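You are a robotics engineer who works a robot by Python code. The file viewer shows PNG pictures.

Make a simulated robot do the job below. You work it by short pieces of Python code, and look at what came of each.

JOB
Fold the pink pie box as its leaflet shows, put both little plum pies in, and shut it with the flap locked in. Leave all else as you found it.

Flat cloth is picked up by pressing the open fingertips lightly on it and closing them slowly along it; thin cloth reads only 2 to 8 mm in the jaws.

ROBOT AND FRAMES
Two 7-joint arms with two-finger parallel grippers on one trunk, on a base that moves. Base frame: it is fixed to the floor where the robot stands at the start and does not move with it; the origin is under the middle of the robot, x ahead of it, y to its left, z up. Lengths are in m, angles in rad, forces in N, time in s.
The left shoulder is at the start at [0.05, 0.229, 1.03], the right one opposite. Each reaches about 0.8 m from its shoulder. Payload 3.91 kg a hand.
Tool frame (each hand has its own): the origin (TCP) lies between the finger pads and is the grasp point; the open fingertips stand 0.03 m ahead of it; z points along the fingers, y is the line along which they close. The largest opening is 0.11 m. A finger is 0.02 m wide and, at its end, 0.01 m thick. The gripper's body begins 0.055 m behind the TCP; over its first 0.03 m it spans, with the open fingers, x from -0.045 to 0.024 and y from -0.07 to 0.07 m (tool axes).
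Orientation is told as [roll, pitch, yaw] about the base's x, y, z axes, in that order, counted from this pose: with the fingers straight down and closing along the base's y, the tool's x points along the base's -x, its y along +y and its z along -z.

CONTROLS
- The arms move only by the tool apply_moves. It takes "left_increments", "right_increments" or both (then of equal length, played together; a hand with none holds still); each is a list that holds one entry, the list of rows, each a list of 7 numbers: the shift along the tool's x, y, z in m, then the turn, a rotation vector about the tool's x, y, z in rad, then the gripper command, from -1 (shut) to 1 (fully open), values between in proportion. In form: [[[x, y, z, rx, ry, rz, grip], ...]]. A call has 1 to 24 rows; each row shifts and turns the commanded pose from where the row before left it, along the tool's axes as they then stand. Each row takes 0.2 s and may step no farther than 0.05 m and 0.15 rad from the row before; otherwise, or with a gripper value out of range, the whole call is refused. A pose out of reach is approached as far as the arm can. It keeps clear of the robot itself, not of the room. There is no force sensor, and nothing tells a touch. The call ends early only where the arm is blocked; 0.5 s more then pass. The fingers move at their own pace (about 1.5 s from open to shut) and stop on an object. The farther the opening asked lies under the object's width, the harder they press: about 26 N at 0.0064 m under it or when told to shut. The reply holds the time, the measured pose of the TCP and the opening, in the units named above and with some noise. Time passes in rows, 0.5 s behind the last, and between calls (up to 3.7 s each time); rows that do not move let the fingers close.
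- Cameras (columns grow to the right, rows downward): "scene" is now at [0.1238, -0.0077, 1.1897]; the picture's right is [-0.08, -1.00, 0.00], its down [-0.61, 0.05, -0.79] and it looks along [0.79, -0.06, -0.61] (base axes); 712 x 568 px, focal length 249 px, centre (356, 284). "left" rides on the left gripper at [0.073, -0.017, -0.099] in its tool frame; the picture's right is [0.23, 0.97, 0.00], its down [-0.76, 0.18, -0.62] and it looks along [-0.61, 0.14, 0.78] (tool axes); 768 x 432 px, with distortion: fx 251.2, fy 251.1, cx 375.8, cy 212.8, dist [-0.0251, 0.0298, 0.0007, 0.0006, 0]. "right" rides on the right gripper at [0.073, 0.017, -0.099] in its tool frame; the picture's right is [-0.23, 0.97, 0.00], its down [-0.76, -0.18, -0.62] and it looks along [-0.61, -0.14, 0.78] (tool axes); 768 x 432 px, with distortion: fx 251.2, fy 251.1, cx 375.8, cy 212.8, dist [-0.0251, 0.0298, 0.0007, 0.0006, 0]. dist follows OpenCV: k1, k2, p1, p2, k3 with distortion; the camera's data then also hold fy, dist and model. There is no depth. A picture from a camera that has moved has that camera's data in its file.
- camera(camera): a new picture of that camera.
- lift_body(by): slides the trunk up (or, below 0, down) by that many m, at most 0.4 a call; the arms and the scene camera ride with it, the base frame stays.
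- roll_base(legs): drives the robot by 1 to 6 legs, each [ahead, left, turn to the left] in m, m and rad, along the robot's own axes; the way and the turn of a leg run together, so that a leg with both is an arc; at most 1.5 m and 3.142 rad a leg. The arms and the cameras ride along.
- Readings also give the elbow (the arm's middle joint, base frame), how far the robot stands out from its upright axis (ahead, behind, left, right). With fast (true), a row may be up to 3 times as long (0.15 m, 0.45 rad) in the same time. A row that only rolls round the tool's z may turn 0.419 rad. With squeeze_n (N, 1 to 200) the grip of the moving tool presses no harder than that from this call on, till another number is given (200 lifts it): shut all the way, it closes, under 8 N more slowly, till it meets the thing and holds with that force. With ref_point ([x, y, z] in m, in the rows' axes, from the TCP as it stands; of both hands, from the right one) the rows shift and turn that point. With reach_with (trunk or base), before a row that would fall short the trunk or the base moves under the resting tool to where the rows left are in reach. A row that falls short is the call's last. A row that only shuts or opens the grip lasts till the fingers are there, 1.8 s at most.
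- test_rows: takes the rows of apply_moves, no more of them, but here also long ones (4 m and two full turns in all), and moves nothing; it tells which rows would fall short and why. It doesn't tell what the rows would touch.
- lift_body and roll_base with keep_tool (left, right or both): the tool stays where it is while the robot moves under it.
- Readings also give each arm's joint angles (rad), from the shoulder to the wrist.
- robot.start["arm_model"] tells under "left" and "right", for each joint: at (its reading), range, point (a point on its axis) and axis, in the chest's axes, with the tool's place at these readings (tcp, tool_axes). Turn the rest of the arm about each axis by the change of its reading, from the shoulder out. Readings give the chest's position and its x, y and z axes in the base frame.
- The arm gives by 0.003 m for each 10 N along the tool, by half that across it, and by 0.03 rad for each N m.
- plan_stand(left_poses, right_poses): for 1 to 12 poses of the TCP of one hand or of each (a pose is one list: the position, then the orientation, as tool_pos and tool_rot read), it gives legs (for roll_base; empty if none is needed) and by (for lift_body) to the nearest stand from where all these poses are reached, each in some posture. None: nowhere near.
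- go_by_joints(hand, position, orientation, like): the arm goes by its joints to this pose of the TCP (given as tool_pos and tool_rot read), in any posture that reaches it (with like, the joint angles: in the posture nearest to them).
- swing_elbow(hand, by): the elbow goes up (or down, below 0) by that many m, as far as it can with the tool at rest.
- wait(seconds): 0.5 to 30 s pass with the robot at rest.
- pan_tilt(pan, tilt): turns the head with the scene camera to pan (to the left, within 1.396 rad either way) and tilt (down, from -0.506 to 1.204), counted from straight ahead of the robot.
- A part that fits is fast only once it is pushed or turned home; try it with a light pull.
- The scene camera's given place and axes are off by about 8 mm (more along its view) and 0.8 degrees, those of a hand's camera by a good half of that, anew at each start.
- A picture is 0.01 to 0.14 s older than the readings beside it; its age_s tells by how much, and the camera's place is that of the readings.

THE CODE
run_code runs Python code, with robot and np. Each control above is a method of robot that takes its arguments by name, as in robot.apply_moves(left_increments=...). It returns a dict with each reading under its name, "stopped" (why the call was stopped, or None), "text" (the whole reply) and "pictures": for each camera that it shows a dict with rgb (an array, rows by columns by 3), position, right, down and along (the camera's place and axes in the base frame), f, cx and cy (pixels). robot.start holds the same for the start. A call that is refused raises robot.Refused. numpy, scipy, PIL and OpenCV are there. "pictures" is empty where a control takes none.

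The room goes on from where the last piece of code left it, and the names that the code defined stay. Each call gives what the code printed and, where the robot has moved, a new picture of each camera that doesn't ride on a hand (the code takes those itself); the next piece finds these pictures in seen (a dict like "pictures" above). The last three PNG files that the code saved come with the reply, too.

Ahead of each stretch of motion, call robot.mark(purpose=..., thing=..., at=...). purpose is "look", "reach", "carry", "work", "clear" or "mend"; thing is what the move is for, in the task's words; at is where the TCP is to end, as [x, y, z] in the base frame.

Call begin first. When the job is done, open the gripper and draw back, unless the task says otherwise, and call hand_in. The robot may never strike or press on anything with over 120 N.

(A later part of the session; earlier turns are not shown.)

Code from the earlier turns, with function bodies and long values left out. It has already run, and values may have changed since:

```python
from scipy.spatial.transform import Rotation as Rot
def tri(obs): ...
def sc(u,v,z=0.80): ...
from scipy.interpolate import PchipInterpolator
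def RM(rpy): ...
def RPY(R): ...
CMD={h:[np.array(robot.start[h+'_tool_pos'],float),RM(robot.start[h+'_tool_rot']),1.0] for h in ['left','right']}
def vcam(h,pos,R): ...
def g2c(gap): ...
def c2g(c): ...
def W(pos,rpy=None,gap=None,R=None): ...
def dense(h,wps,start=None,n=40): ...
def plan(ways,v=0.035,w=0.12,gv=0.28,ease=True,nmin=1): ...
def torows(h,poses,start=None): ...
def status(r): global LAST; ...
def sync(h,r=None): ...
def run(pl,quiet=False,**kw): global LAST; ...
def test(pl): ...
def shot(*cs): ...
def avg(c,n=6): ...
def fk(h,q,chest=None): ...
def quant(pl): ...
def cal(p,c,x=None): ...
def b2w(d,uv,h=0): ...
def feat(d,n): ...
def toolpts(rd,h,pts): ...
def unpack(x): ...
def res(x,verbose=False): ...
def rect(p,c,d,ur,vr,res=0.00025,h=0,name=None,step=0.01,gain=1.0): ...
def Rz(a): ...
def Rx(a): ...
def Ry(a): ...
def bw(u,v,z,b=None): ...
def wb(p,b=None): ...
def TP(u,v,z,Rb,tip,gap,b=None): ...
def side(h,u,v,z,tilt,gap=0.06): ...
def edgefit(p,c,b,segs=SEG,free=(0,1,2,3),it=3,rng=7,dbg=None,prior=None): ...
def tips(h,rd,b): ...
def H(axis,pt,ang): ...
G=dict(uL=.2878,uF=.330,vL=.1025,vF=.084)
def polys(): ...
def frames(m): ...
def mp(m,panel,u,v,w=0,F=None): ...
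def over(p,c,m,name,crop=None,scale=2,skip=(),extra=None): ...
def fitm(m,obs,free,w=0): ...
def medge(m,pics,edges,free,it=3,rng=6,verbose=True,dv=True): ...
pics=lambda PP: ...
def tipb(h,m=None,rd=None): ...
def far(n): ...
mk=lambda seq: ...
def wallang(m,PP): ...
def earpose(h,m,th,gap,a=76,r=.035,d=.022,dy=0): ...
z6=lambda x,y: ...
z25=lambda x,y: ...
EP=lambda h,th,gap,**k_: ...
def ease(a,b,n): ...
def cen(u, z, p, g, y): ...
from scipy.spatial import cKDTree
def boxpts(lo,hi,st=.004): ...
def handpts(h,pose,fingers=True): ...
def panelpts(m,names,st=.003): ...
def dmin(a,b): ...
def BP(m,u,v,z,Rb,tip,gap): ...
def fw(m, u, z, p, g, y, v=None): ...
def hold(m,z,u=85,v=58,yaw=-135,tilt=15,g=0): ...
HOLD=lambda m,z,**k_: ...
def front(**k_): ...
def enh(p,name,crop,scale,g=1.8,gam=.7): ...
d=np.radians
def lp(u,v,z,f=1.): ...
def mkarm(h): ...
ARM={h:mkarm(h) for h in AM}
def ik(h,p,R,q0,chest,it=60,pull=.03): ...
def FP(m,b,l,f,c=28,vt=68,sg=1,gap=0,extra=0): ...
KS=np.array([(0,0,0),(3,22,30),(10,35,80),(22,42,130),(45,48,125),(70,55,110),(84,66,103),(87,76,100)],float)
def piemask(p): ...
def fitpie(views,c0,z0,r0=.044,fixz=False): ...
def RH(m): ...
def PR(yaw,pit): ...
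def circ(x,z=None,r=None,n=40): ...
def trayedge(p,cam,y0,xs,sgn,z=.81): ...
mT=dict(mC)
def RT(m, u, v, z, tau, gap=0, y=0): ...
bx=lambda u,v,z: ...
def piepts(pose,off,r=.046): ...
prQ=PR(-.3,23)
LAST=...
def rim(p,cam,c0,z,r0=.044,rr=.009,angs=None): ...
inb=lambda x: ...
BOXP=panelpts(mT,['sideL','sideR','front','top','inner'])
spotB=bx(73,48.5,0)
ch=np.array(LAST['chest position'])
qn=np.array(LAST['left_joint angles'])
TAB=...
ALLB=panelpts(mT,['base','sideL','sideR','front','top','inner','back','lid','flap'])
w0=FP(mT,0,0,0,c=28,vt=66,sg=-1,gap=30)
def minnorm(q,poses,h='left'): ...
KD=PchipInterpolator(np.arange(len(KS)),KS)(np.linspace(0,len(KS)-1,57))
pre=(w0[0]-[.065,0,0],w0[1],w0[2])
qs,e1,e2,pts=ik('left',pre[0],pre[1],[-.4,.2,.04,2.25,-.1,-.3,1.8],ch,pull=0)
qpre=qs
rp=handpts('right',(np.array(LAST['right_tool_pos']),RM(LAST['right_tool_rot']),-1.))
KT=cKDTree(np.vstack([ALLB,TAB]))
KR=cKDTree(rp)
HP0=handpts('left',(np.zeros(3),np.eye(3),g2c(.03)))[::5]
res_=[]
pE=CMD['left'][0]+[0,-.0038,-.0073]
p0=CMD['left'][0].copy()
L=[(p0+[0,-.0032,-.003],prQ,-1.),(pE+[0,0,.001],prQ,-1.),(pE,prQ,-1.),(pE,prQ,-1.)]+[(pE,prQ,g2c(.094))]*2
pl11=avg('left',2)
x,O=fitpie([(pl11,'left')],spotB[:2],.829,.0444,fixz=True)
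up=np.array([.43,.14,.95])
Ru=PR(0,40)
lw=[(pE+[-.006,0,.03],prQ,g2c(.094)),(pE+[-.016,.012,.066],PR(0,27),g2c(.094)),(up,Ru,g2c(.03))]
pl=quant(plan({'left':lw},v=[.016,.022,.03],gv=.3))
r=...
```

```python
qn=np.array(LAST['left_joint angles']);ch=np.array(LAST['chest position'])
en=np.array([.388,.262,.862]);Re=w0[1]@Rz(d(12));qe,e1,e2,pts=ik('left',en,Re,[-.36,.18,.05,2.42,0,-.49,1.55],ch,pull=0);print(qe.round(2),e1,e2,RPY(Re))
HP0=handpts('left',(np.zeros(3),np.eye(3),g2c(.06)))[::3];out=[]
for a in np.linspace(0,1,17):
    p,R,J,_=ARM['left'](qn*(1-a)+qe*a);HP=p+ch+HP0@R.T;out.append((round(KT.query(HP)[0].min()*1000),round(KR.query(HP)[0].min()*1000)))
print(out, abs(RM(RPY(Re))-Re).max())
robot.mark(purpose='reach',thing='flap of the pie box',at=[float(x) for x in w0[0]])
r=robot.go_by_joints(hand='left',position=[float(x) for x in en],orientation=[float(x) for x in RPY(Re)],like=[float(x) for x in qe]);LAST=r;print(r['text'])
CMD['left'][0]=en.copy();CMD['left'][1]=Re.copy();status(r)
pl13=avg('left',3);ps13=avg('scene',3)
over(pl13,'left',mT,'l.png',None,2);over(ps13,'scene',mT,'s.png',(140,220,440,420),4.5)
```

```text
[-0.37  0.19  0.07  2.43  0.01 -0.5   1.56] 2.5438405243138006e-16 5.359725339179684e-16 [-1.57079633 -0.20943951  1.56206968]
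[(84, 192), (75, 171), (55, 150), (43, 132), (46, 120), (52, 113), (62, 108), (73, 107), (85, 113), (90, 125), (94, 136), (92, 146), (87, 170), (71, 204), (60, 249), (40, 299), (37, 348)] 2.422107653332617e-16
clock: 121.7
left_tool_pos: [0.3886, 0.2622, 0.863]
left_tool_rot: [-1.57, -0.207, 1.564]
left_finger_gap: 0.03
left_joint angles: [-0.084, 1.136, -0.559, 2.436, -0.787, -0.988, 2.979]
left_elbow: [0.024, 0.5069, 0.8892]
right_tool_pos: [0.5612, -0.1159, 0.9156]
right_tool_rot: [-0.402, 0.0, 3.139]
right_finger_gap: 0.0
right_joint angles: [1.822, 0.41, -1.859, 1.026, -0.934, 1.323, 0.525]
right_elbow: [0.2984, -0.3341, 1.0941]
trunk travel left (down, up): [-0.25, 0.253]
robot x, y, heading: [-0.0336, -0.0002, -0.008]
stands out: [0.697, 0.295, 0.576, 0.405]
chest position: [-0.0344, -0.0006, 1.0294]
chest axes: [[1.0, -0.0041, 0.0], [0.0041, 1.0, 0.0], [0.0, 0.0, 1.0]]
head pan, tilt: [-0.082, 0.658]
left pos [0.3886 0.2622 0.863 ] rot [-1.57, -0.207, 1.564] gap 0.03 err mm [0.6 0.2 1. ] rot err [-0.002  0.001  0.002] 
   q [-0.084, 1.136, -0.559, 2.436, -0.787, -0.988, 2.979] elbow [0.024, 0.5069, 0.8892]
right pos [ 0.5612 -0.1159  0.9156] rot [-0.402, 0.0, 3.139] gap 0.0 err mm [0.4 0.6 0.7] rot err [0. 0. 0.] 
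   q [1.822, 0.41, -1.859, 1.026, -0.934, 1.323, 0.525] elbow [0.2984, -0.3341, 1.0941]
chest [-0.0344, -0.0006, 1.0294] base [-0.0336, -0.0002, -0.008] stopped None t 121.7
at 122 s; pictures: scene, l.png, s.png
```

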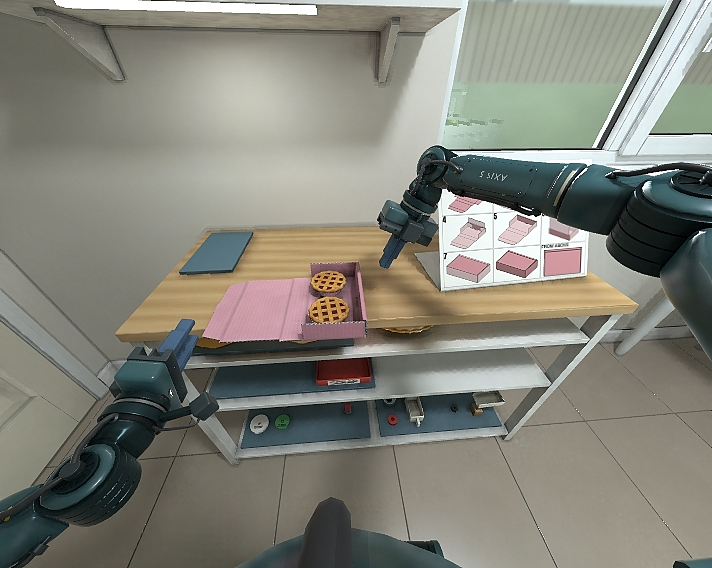

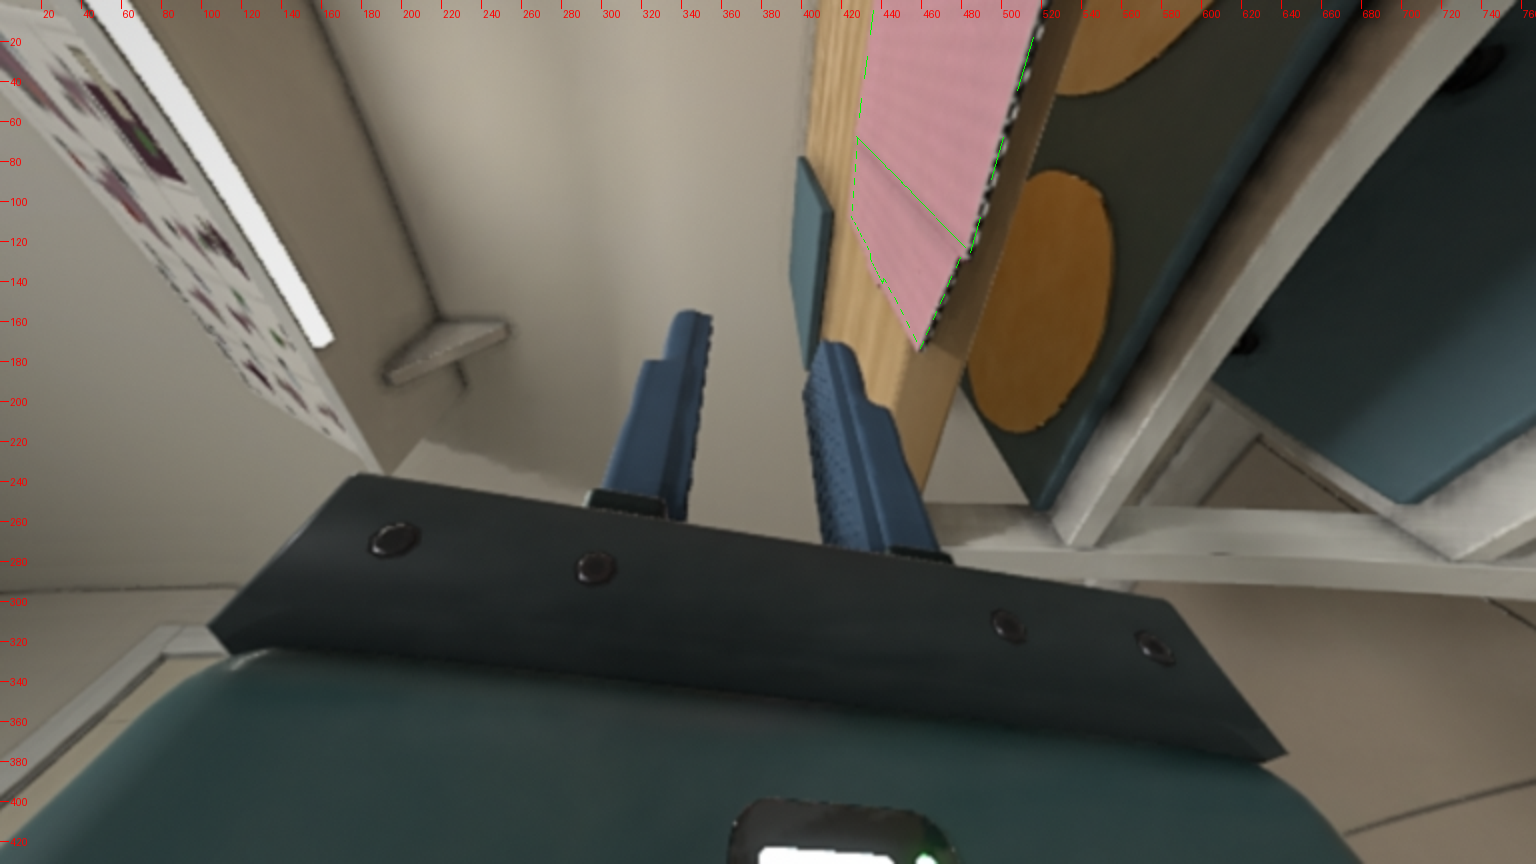

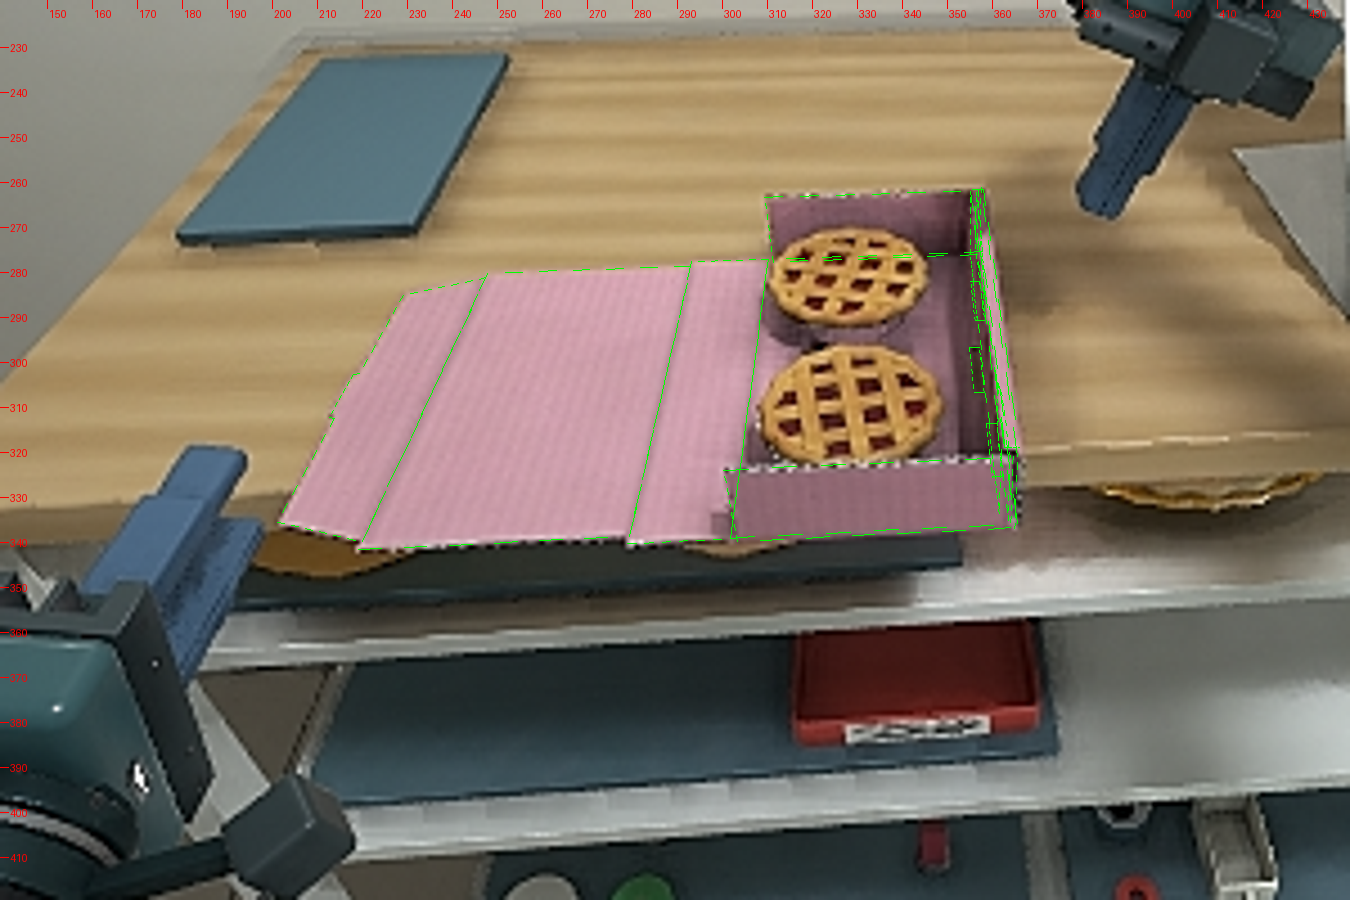

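```python
C_=25;VT=67.6
KS=np.array([(0,0,0),(6,26,28),(14,40,78),(26,46,132),(48,50,128),(70,55,115),(84,63,108),(87,73,106)],float)
KF=PchipInterpolator(np.arange(len(KS)),KS)
FPk=lambda k,m=None,gap=0,**kw:FP(m or mT,*k,c=C_,vt=VT,sg=-1,gap=gap,**kw)
HR=RT(mT,-4.6,-20,46.8,22);HRp=handpts('right',HR)
for s_ in np.arange(0,7.01,.5):
    k=KF(s_);mm=dict(mT,back=k[0],lid=k[1],flap=k[2]);w=FPk(k,gap=2.3);HP=handpts('left',w);Ff=frames(mm)
    cre=inb((Ff['flap']@[G['uL'],0,0,1])[:3]);tip=inb((Ff['flap']@[G['uF']+.003,0,0,1])[:3])
    print(k.round(0),'crease',cre[[0,2]],'tab',tip[[0,2]],'| L-table',dmin(HP,TAB),'L-lid',dmin(HP,panelpts(mm,['lid'])),'L-walls',dmin(HP,BOXP),'L-R',dmin(HP,HRp),'R-lid',dmin(HRp,panelpts(mm,['lid','flap'])))
w0=FPk(KS[0],gap=30)
L=[(w0[0]-[.05,0,-.02],w0[1],w0[2]),(w0[0]-[.04,0,0],w0[1],w0[2]),w0]+[FPk(KF(s_)) for s_ in np.linspace(0,7,21)[1:]]
r=test({'left':L,'right':[HR]*len(L)})
```

```text
[0. 0. 0.] crease [287.8   0. ] tab [333.   0.] | L-table 6 L-lid 15 L-walls 119 L-R 280 R-lid 173
[ 3. 15. 12.] crease [282.3  37.4] tab [321.8  59.4] | L-table 37 L-lid 15 L-walls 109 L-R 268 R-lid 173
[ 6. 26. 28.] crease [269.7  66.9] tab [292.3 106. ] | L-table 76 L-lid 15 L-walls 110 L-R 236 R-lid 172
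[10. 34. 51.] crease [254.4  88.9] tab [250.6 133.9] | L-table 104 L-lid 15 L-walls 85 L-R 210 R-lid 171
[14. 40. 78.] crease [238.1 105.8] tab [207.9 139.4] | L-table 109 L-lid 15 L-walls 71 L-R 189 R-lid 169
[ 19.  43. 111.] crease [221.8 119.1] tab [176.8 123.7] | L-table 104 L-lid 8 L-walls 63 L-R 171 R-lid 149
[ 26.  46. 132.] crease [202.2 131.3] tab [160.9 112.9] | L-table 103 L-lid 1 L-walls 64 L-R 151 R-lid 136
[ 36.  48. 131.] crease [173.6 143.3] tab [136.6 117.4] | L-table 108 L-lid 1 L-walls 61 L-R 127 R-lid 112
[ 48.  50. 128.] crease [139.3 149.6] tab [107.9 117.1] | L-table 113 L-lid 2 L-walls 59 L-R 101 R-lid 85
[ 60.  52. 122.] crease [104.5 147.7] tab [ 77.8 111.2] | L-table 114 L-lid 4 L-walls 51 L-R 81 R-lid 63
[ 70.  55. 115.] crease [ 73.6 138.4] tab [51.  99.2] | L-table 104 L-lid 6 L-walls 48 L-R 71 R-lid 45
[ 79.  59. 111.] crease [ 48.4 123.8] tab [31.4 81.9] | L-table 89 L-lid 8 L-walls 40 L-R 67 R-lid 31
[ 84.  63. 108.] crease [ 31.8 108.6] tab [20.1 65. ] | L-table 73 L-lid 9 L-walls 25 L-R 64 R-lid 18
[ 86.  68. 107.] crease [23.2 96.6] tab [15.8 52. ] | L-table 62 L-lid 10 L-walls 14 L-R 70 R-lid 11
[ 87.  73. 106.] crease [17.6 85.1] tab [14.5 40. ] | L-table 51 L-lid 10 L-walls 4 L-R 78 R-lid 11
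23 rows; every row is in reach
at 122 s; pictures: scene
```

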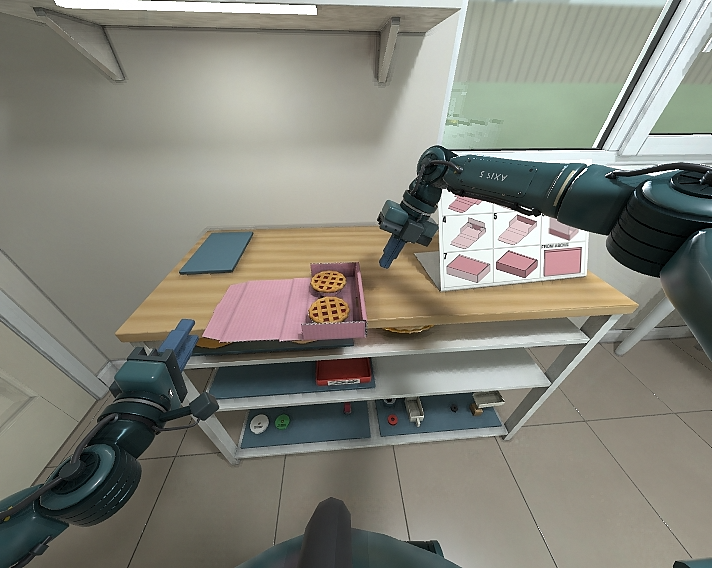

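```python
pre=(w0[0]-[.036,0,.0005],w0[1],w0[2])
pL=plan({'left':[(np.array([.392,.260,.822]),w0[1],w0[2]),pre]},v=.016,w=.06)
pR=plan({'right':[RT(mT,-14,-20,64,22),RT(mT,-5,-20,50,22)]},v=.012)
pl={'left':pL['left'],'right':pR['right']};n=max(map(len,pl.values()))
for h in pl: pl[h]+=[pl[h][-1]]*(n-len(pl[h]))
print([dmin(handpts('left',a),ALLB) for a in pl['left']])
r=test(pl)
if 'short' not in r['text']:
    robot.mark(purpose='reach',thing='flap of the pie box (left hand), front wall to steady it (right hand)',at=[float(x) for x in w0[0]])
    r=run(pl);print(tipb('left',mT),tipb('right',mT))
    pl14=avg('left',3);ps14=avg('scene',3);pr14=avg('right',3)
    over(pl14,'left',mT,'l.png',(250,0,560,280),3.5);over(ps14,'scene',mT,'s.png',(150,230,420,410),5);over(pr14,'right',mT,'r.png',(200,0,520,280),3.5)
```

```text
[41, 33, 26, 22, 19, 17, 18]
7 rows; every row is in reach
left pos [0.4052 0.2616 0.8003] rot [-1.572, 0.001, 1.562] gap 0.03 err mm [-0.7  0.7 -0.2] rot err [-0.001 -0.001 -0.   ] 
   q [-0.325, 0.663, -0.255, 2.225, -0.92, -0.565, 2.971] elbow [-0.0417, 0.417, 0.7902]
right pos [ 0.5579 -0.0678  0.8792] rot [-0.382, -0.001, 3.139] gap 0.0 err mm [1.2 1.3 0.4] rot err [-0.002  0.001  0.006] 
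   q [1.768, 0.316, -1.88, 1.031, -0.963, 1.232, 0.597] elbow [0.309, -0.3074, 1.0813]
chest [-0.034, 0.0015, 1.0295] base [-0.0336, -0.0002, -0.008] stopped None t 123.5
[[313.2, 104.4, 14.3], [313.1, 104.3, -15.7]] [[-3.7, -21.1, 50.4], [-3.7, -21.1, 50.4]]
at 124 s; pictures: scene, l.png, s.png, r.png
```

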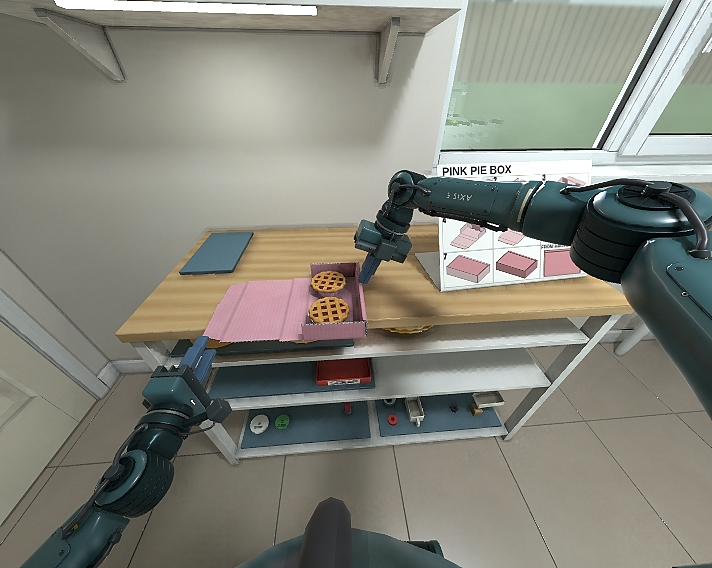

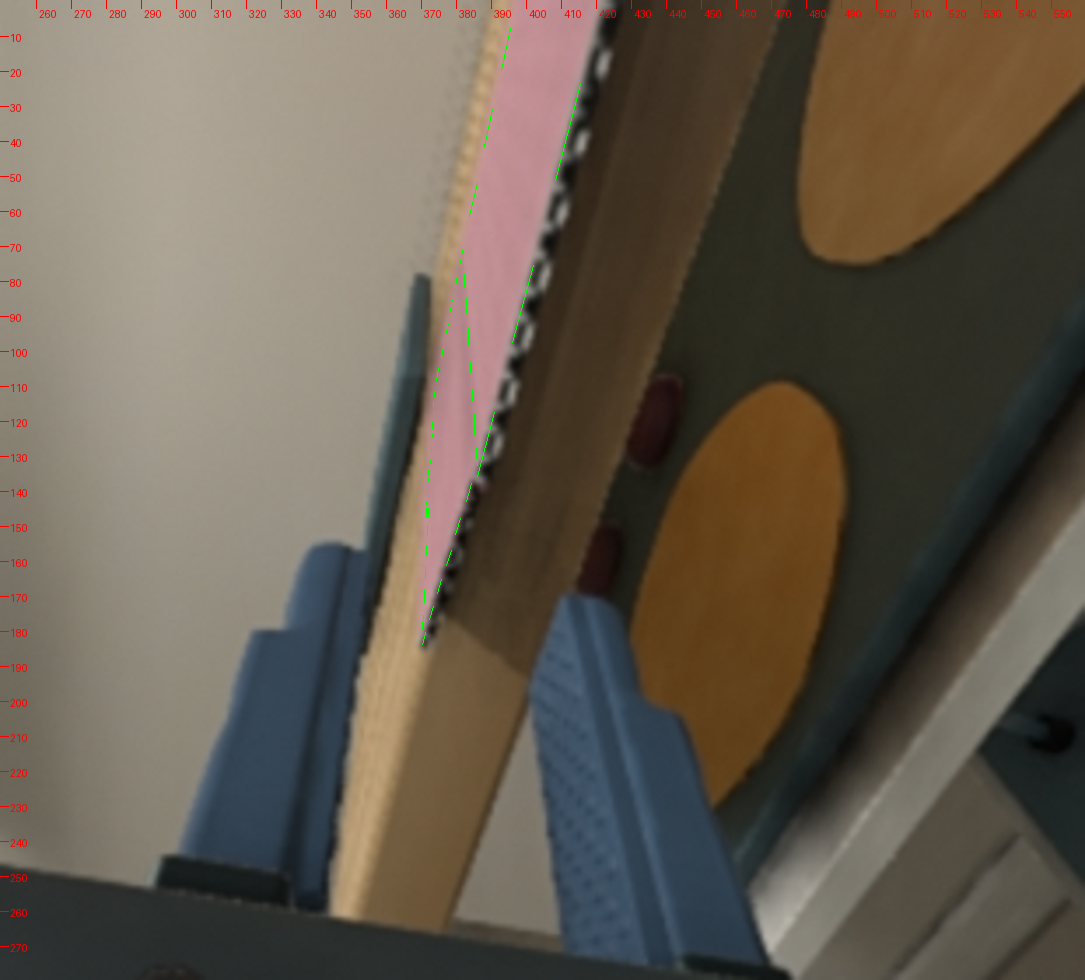

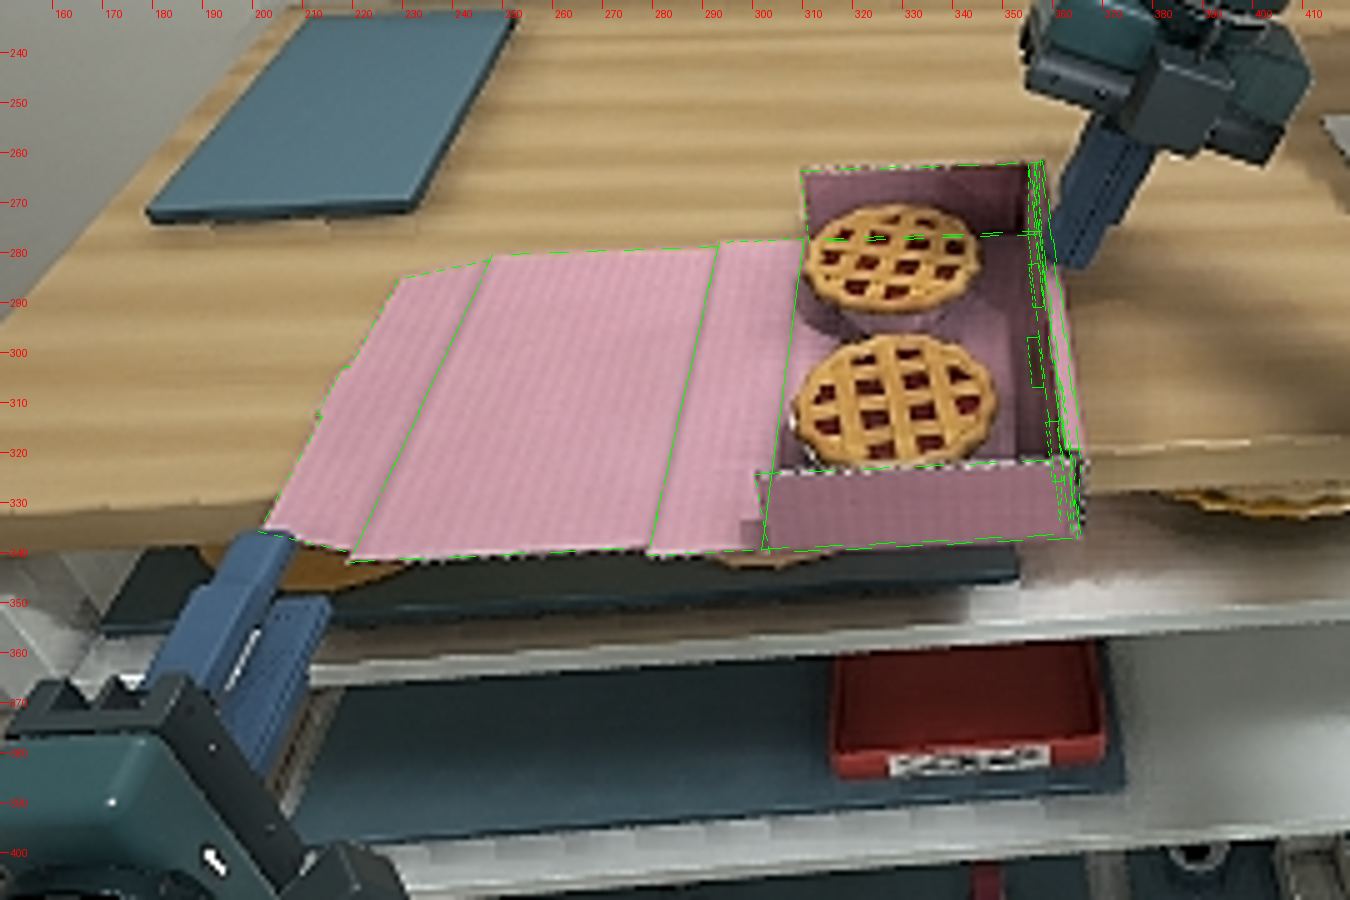

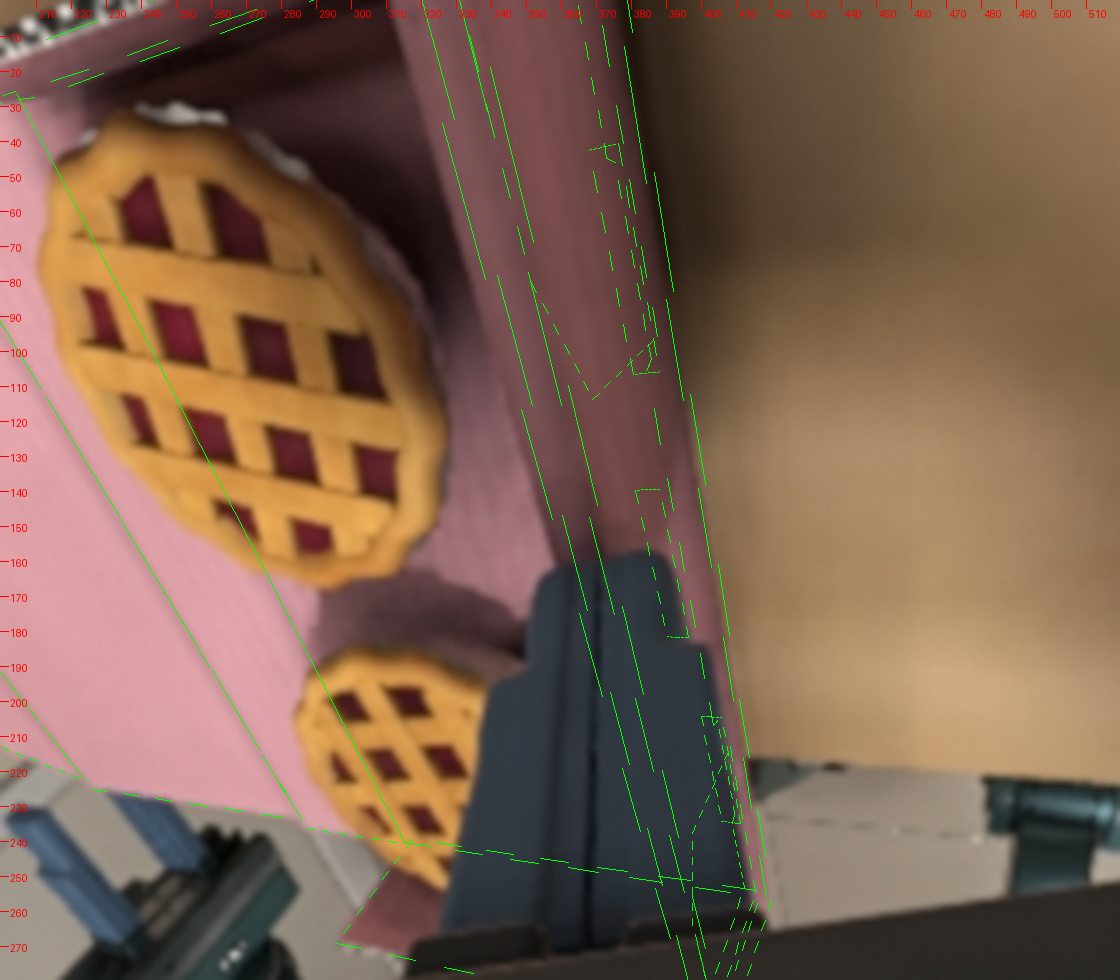

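```python
OFFL=np.array([.0005,-.0006,.0005])
wg=(w0[0]+OFFL,w0[1]);p0=CMD['left'][0].copy()
L=[(p0*(1-a)+wg[0]*a,wg[1],g) for a,g in zip((.2,.55,.85,1,1),(g2c(.03),g2c(.03),g2c(.02),g2c(.012),g2c(.012)))]+[(wg[0],wg[1],-1.)]*3
R_=[RT(mT,-5,-20,z,22) for z in (48,45.5,43.5,42,42,42,42,42)]
pl={'left':L,'right':R_};r=test(pl)
robot.mark(purpose='reach',thing='flap of the pie box',at=[float(x) for x in wg[0]])
r=run(pl,squeeze_n=200);print(tipb('left',mT),tipb('right',mT))
pl15=avg('left',3);ps15=avg('scene',3);pr15=avg('right',3)
over(pl15,'left',mT,'l.png',(250,0,560,280),3.5);over(ps15,'scene',mT,'s.png',(150,230,420,410),5);over(pr15,'right',mT,'r.png',(200,0,520,280),3.5)
```

```text
8 rows; every row is in reach
left pos [0.4437 0.2602 0.8017] rot [-1.576, 0.003, 1.558] gap 0.0022 err mm [ 1.3 -0.1  0.2] rot err [-0.003 -0.005 -0.004] 
   q [-0.204, 0.56, -0.23, 2.128, -0.764, -0.49, 2.782] elbow [-0.018, 0.3897, 0.7653]
right pos [ 0.5571 -0.0682  0.8743] rot [-0.387, 0.002, 3.139] gap 0.0 err mm [0.4 0.9 3.5] rot err [ 0.003 -0.002  0.006] 
   q [1.758, 0.318, -1.881, 1.031, -0.967, 1.222, 0.592] elbow [0.3106, -0.3087, 1.0771]
chest [-0.0353, 0.0018, 1.0299] base [-0.0336, -0.0002, -0.008] stopped None t 125.6
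[[312.0, 65.8, 2.0], [312.0, 65.8, -0.2]] [[-4.0, -20.4, 45.5], [-4.0, -20.4, 45.5]]
at 126 s; pictures: scene, l.png, s.png, r.png
```

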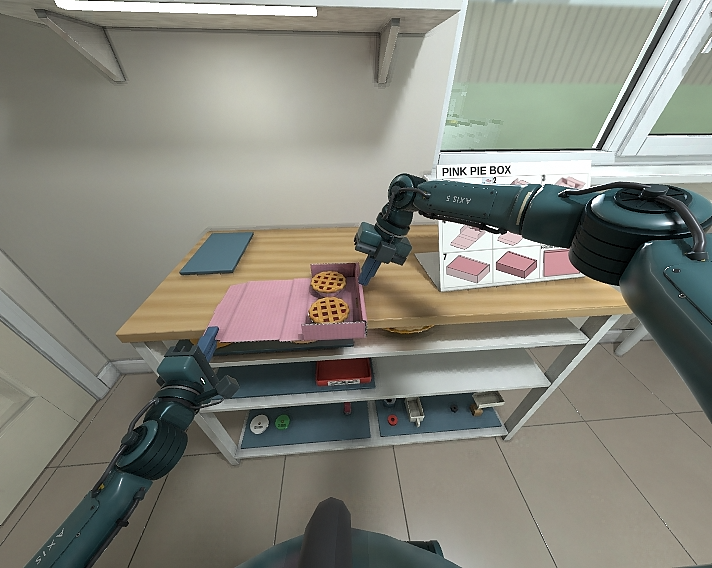

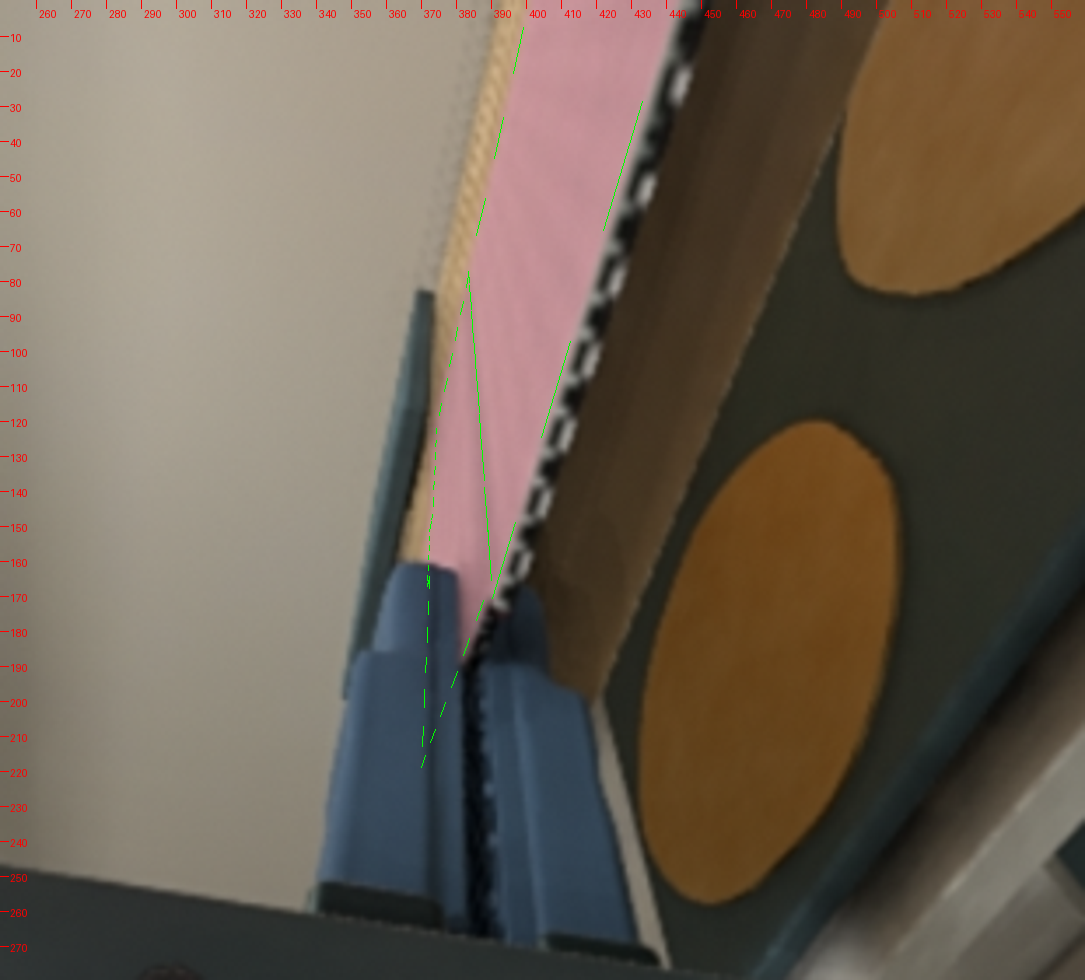

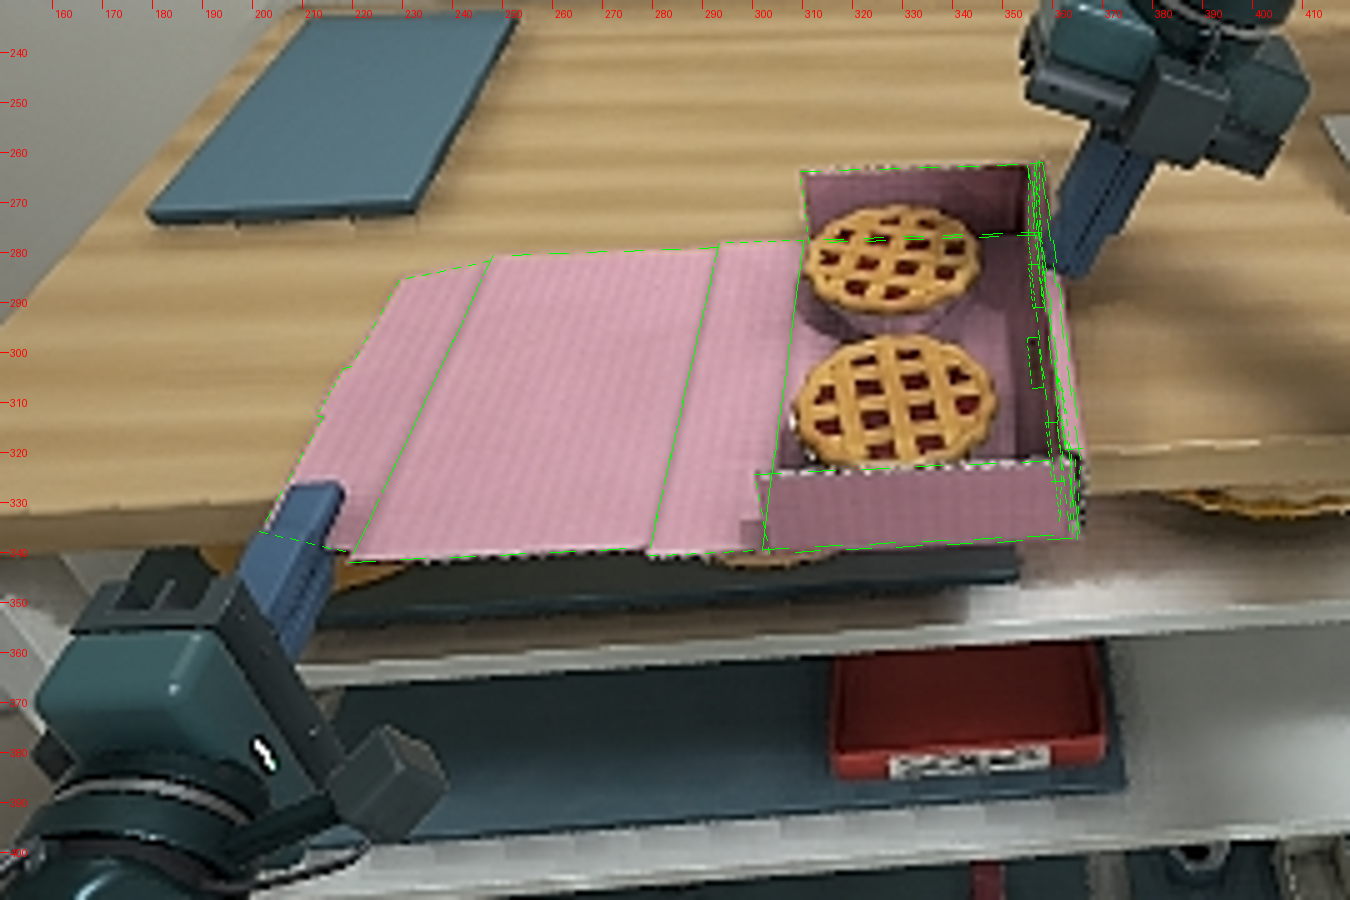

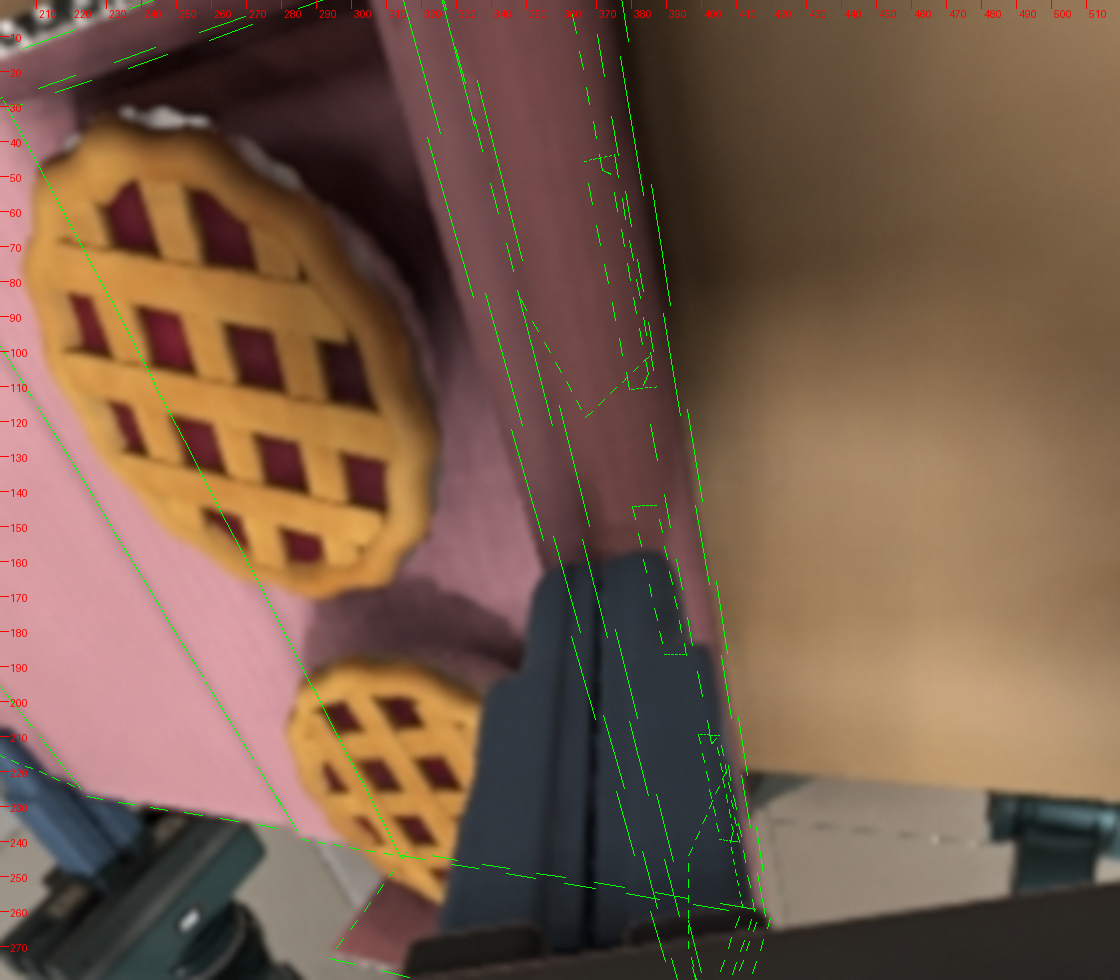

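```python
C_=24.4
FPk=lambda k,m=None,gap=0,**kw:(lambda w:(w[0]+OFFL+[0,.0006,0],w[1],-1. if gap==0 else w[2]))(FP(m or mT,*k,c=C_,vt=VT,sg=-1,gap=gap,**kw))
def seg(s0,s1,v=.02,w=.125,fn=None):
    fn=fn or (lambda s:FPk(KF(s)));ss=np.linspace(s0,s1,200);Pz=[fn(s) for s in ss]
    c=np.r_[0,np.cumsum([max(np.linalg.norm(b[0]-a[0])/v,Rot.from_matrix(a[1].T@b[1]).magnitude()/w) for a,b in zip(Pz,Pz[1:])])]
    n=int(np.ceil(c[-1]))+1;return [fn(s) for s in np.interp(ease(0,c[-1],n),c,ss)]
L=seg(0,1.7);pl={'left':L,'right':[RT(mT,-5,-20,z,22) for z in [41,40]+[40]*(len(L)-2)]};r=test(pl)
robot.mark(purpose='work',thing='flap, lid and back wall of the pie box',at=[float(x) for x in FPk(KS[-1])[0]])
r=run(pl);print(tipb('right',mT),KF(1.7))
def look(k,crop=(170,190,420,390)):
    global pL_,pR_,pS_,mk_
    pL_=avg('left',3);pS_=avg('scene',3);pR_=avg('right',3);mk_=dict(mT,back=k[0],lid=k[1],flap=k[2])
    over(pL_,'left',mk_,'l.png',None,1.8);over(pS_,'scene',mk_,'s.png',crop,5);over(pR_,'right',mk_,'r.png',(0,0,520,300),2.6)
look(KF(1.7))
```

```text
17 rows; every row is in reach
left pos [0.4411 0.1872 0.9217] rot [1.56, -1.225, -1.57] gap 0.0022 err mm [-0.7 -0.4  1. ] rot err [-0.003  0.004 -0.001] 
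   q [0.506, 0.866, -0.878, 2.388, -0.48, -1.215, 0.925] elbow [0.1324, 0.4547, 0.8508]
right pos [ 0.557  -0.0684  0.8742] rot [-0.389, 0.003, 3.137] gap 0.0 err mm [0.3 0.7 5.4] rot err [ 0.005 -0.003  0.004] 
   q [1.759, 0.321, -1.881, 1.037, -0.969, 1.216, 0.595] elbow [0.3097, -0.3119, 1.0803]
chest [-0.0353, 0.002, 1.03] base [-0.0337, -0.0002, -0.008] stopped None t 129.4
[[-4.1, -20.4, 45.4], [-4.1, -20.4, 45.4]] [11.2928     36.8878     61.82884615]
at 129 s; pictures: scene, l.png, s.png, r.png
```

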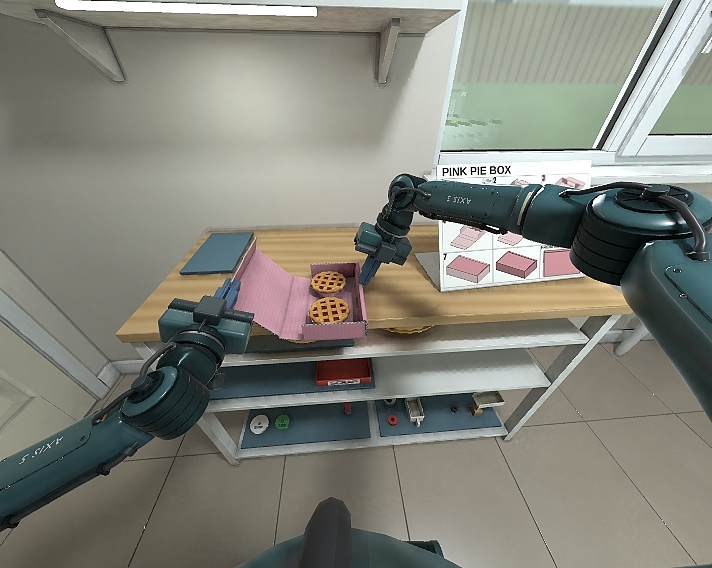

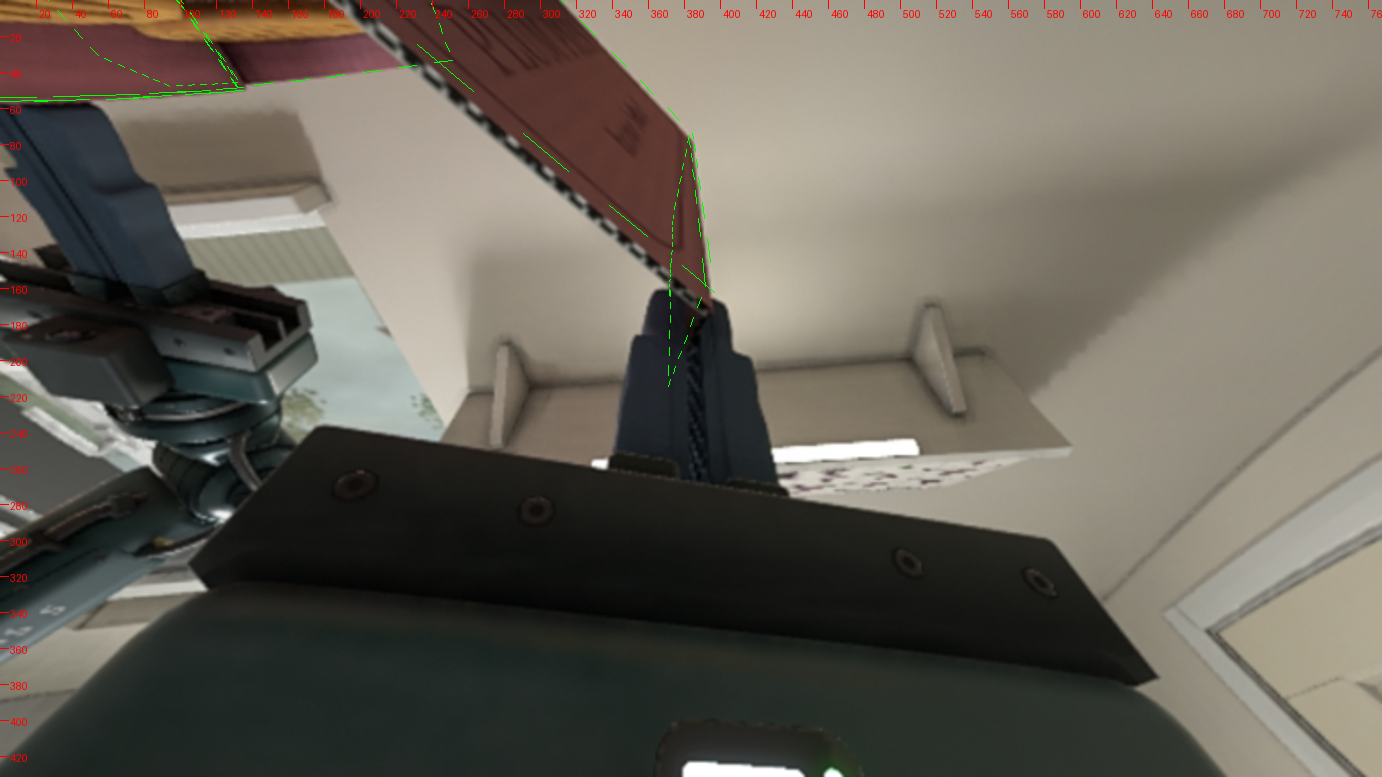

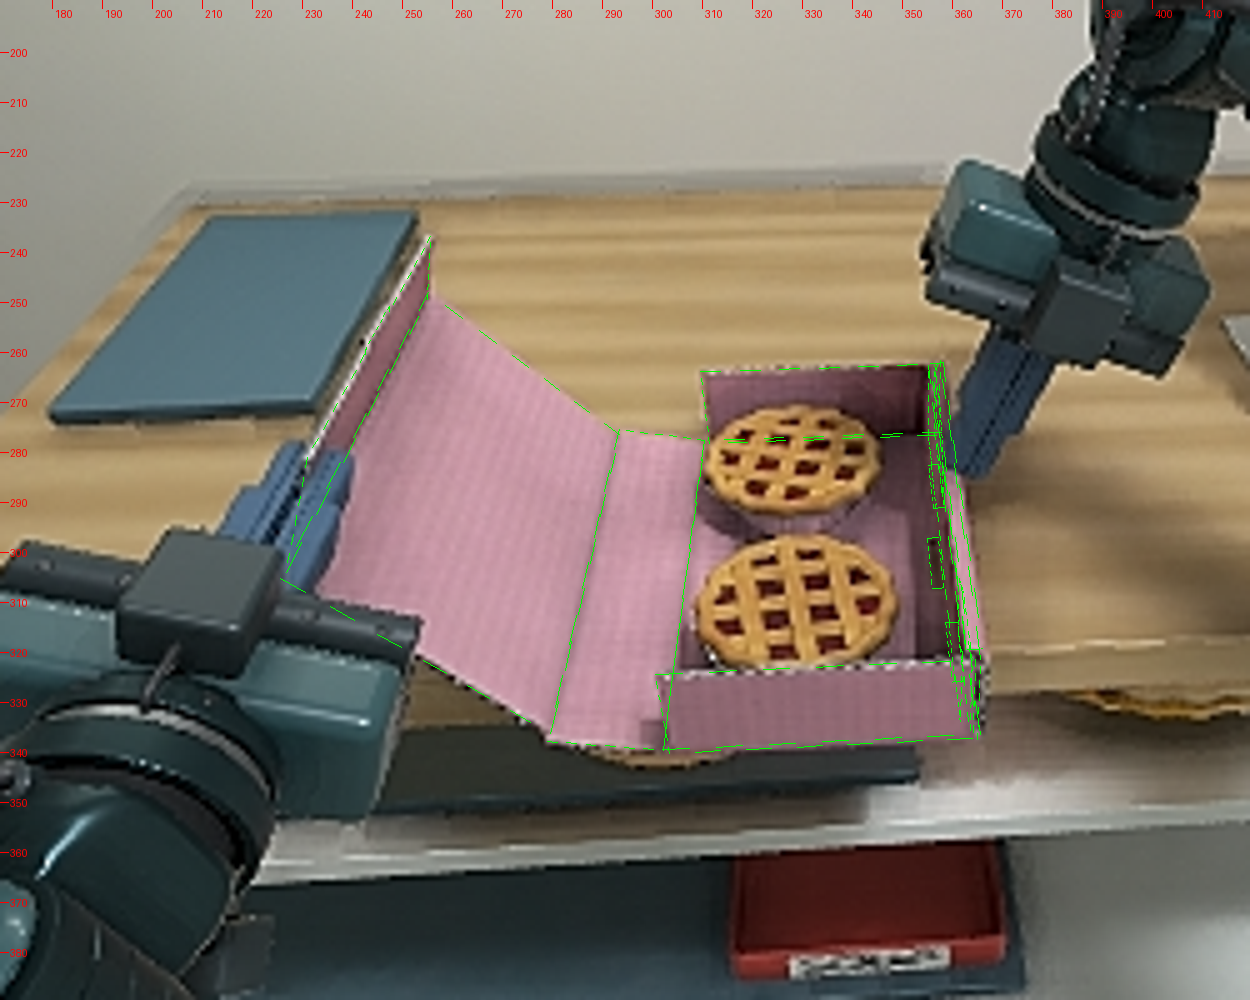

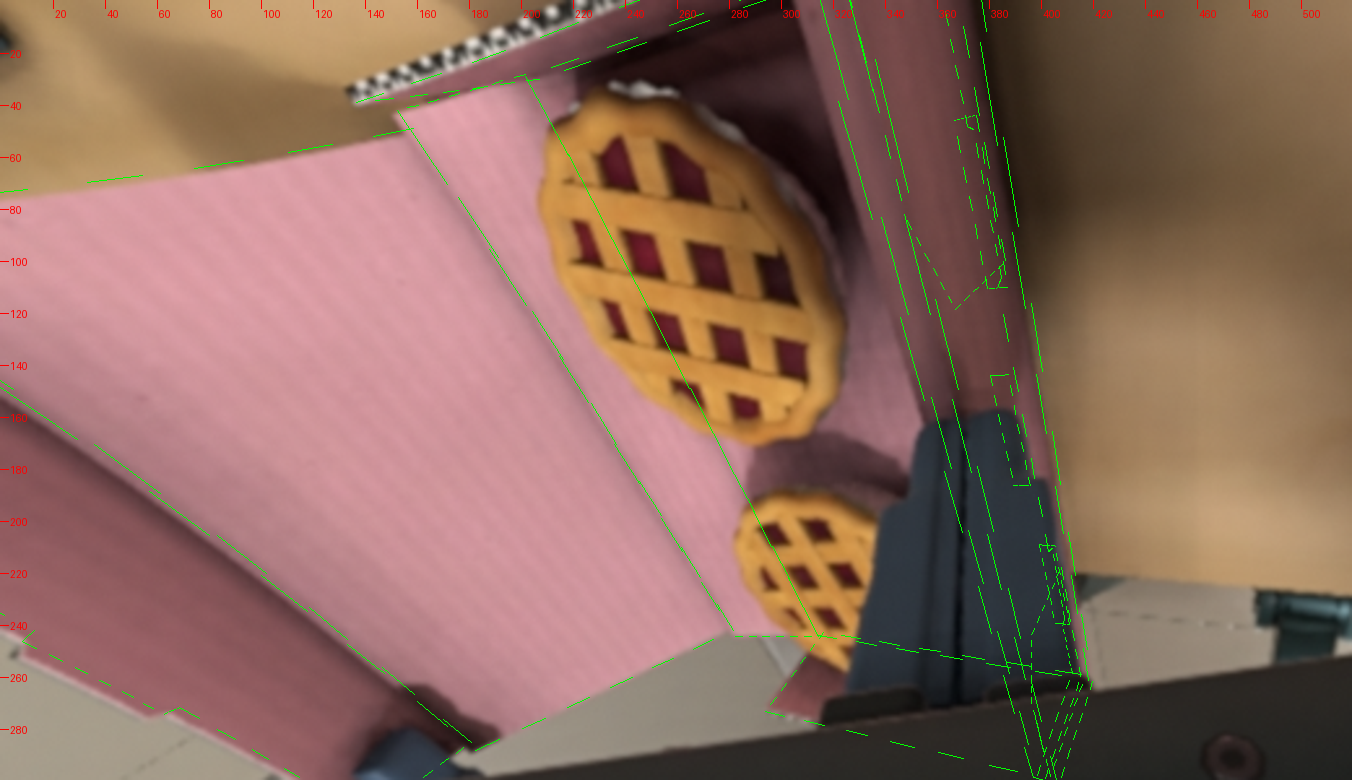

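```python
k17=KF(1.7)
KS2=np.array([(0,0,0),(6,26,28),k17,(15,41,82),(26,46,127),(48,50,124),(70,55,114),(84,63,108),(87,73,106)],float);SS=[0,1,1.7,2.07,3,4,5,6,7]
KF=PchipInterpolator(SS,KS2)
L=seg(1.7,6.0,v=.02,w=.12);pl={'left':L};r=test(pl)
if 'short' not in r['text']:
    robot.mark(purpose='work',thing='flap, lid and back wall of the pie box',at=[float(x) for x in FPk(KS2[-1])[0]])
    r=run(pl);print(tipb('right',mT),KF(6.0))
    look(KF(6.0),(250,190,450,370))
```

```text
23 rows; every row is in reach
left pos [ 0.44   -0.0268  0.8866] rot [1.58, 1.312, -1.575] gap 0.0022 err mm [ 0.1 -0.5  0. ] rot err [ 0.003 -0.002 -0.004] 
   q [1.166, 0.208, -1.698, 1.958, -0.442, -1.775, -1.274] elbow [0.2979, 0.2718, 0.907]
right pos [ 0.557  -0.0684  0.8741] rot [-0.389, 0.003, 3.137] gap 0.0 err mm [0.3 0.7 5.3] rot err [ 0.005 -0.003  0.004] 
   q [1.759, 0.321, -1.881, 1.038, -0.967, 1.216, 0.595] elbow [0.3097, -0.3119, 1.0803]
chest [-0.0351, 0.002, 1.0299] base [-0.0336, -0.0002, -0.008] stopped None t 134.6
[[-4.1, -20.4, 45.3], [-4.1, -20.4, 45.3]] [ 84.  63. 108.]
at 135 s; pictures: scene, l.png, s.png, r.png
```

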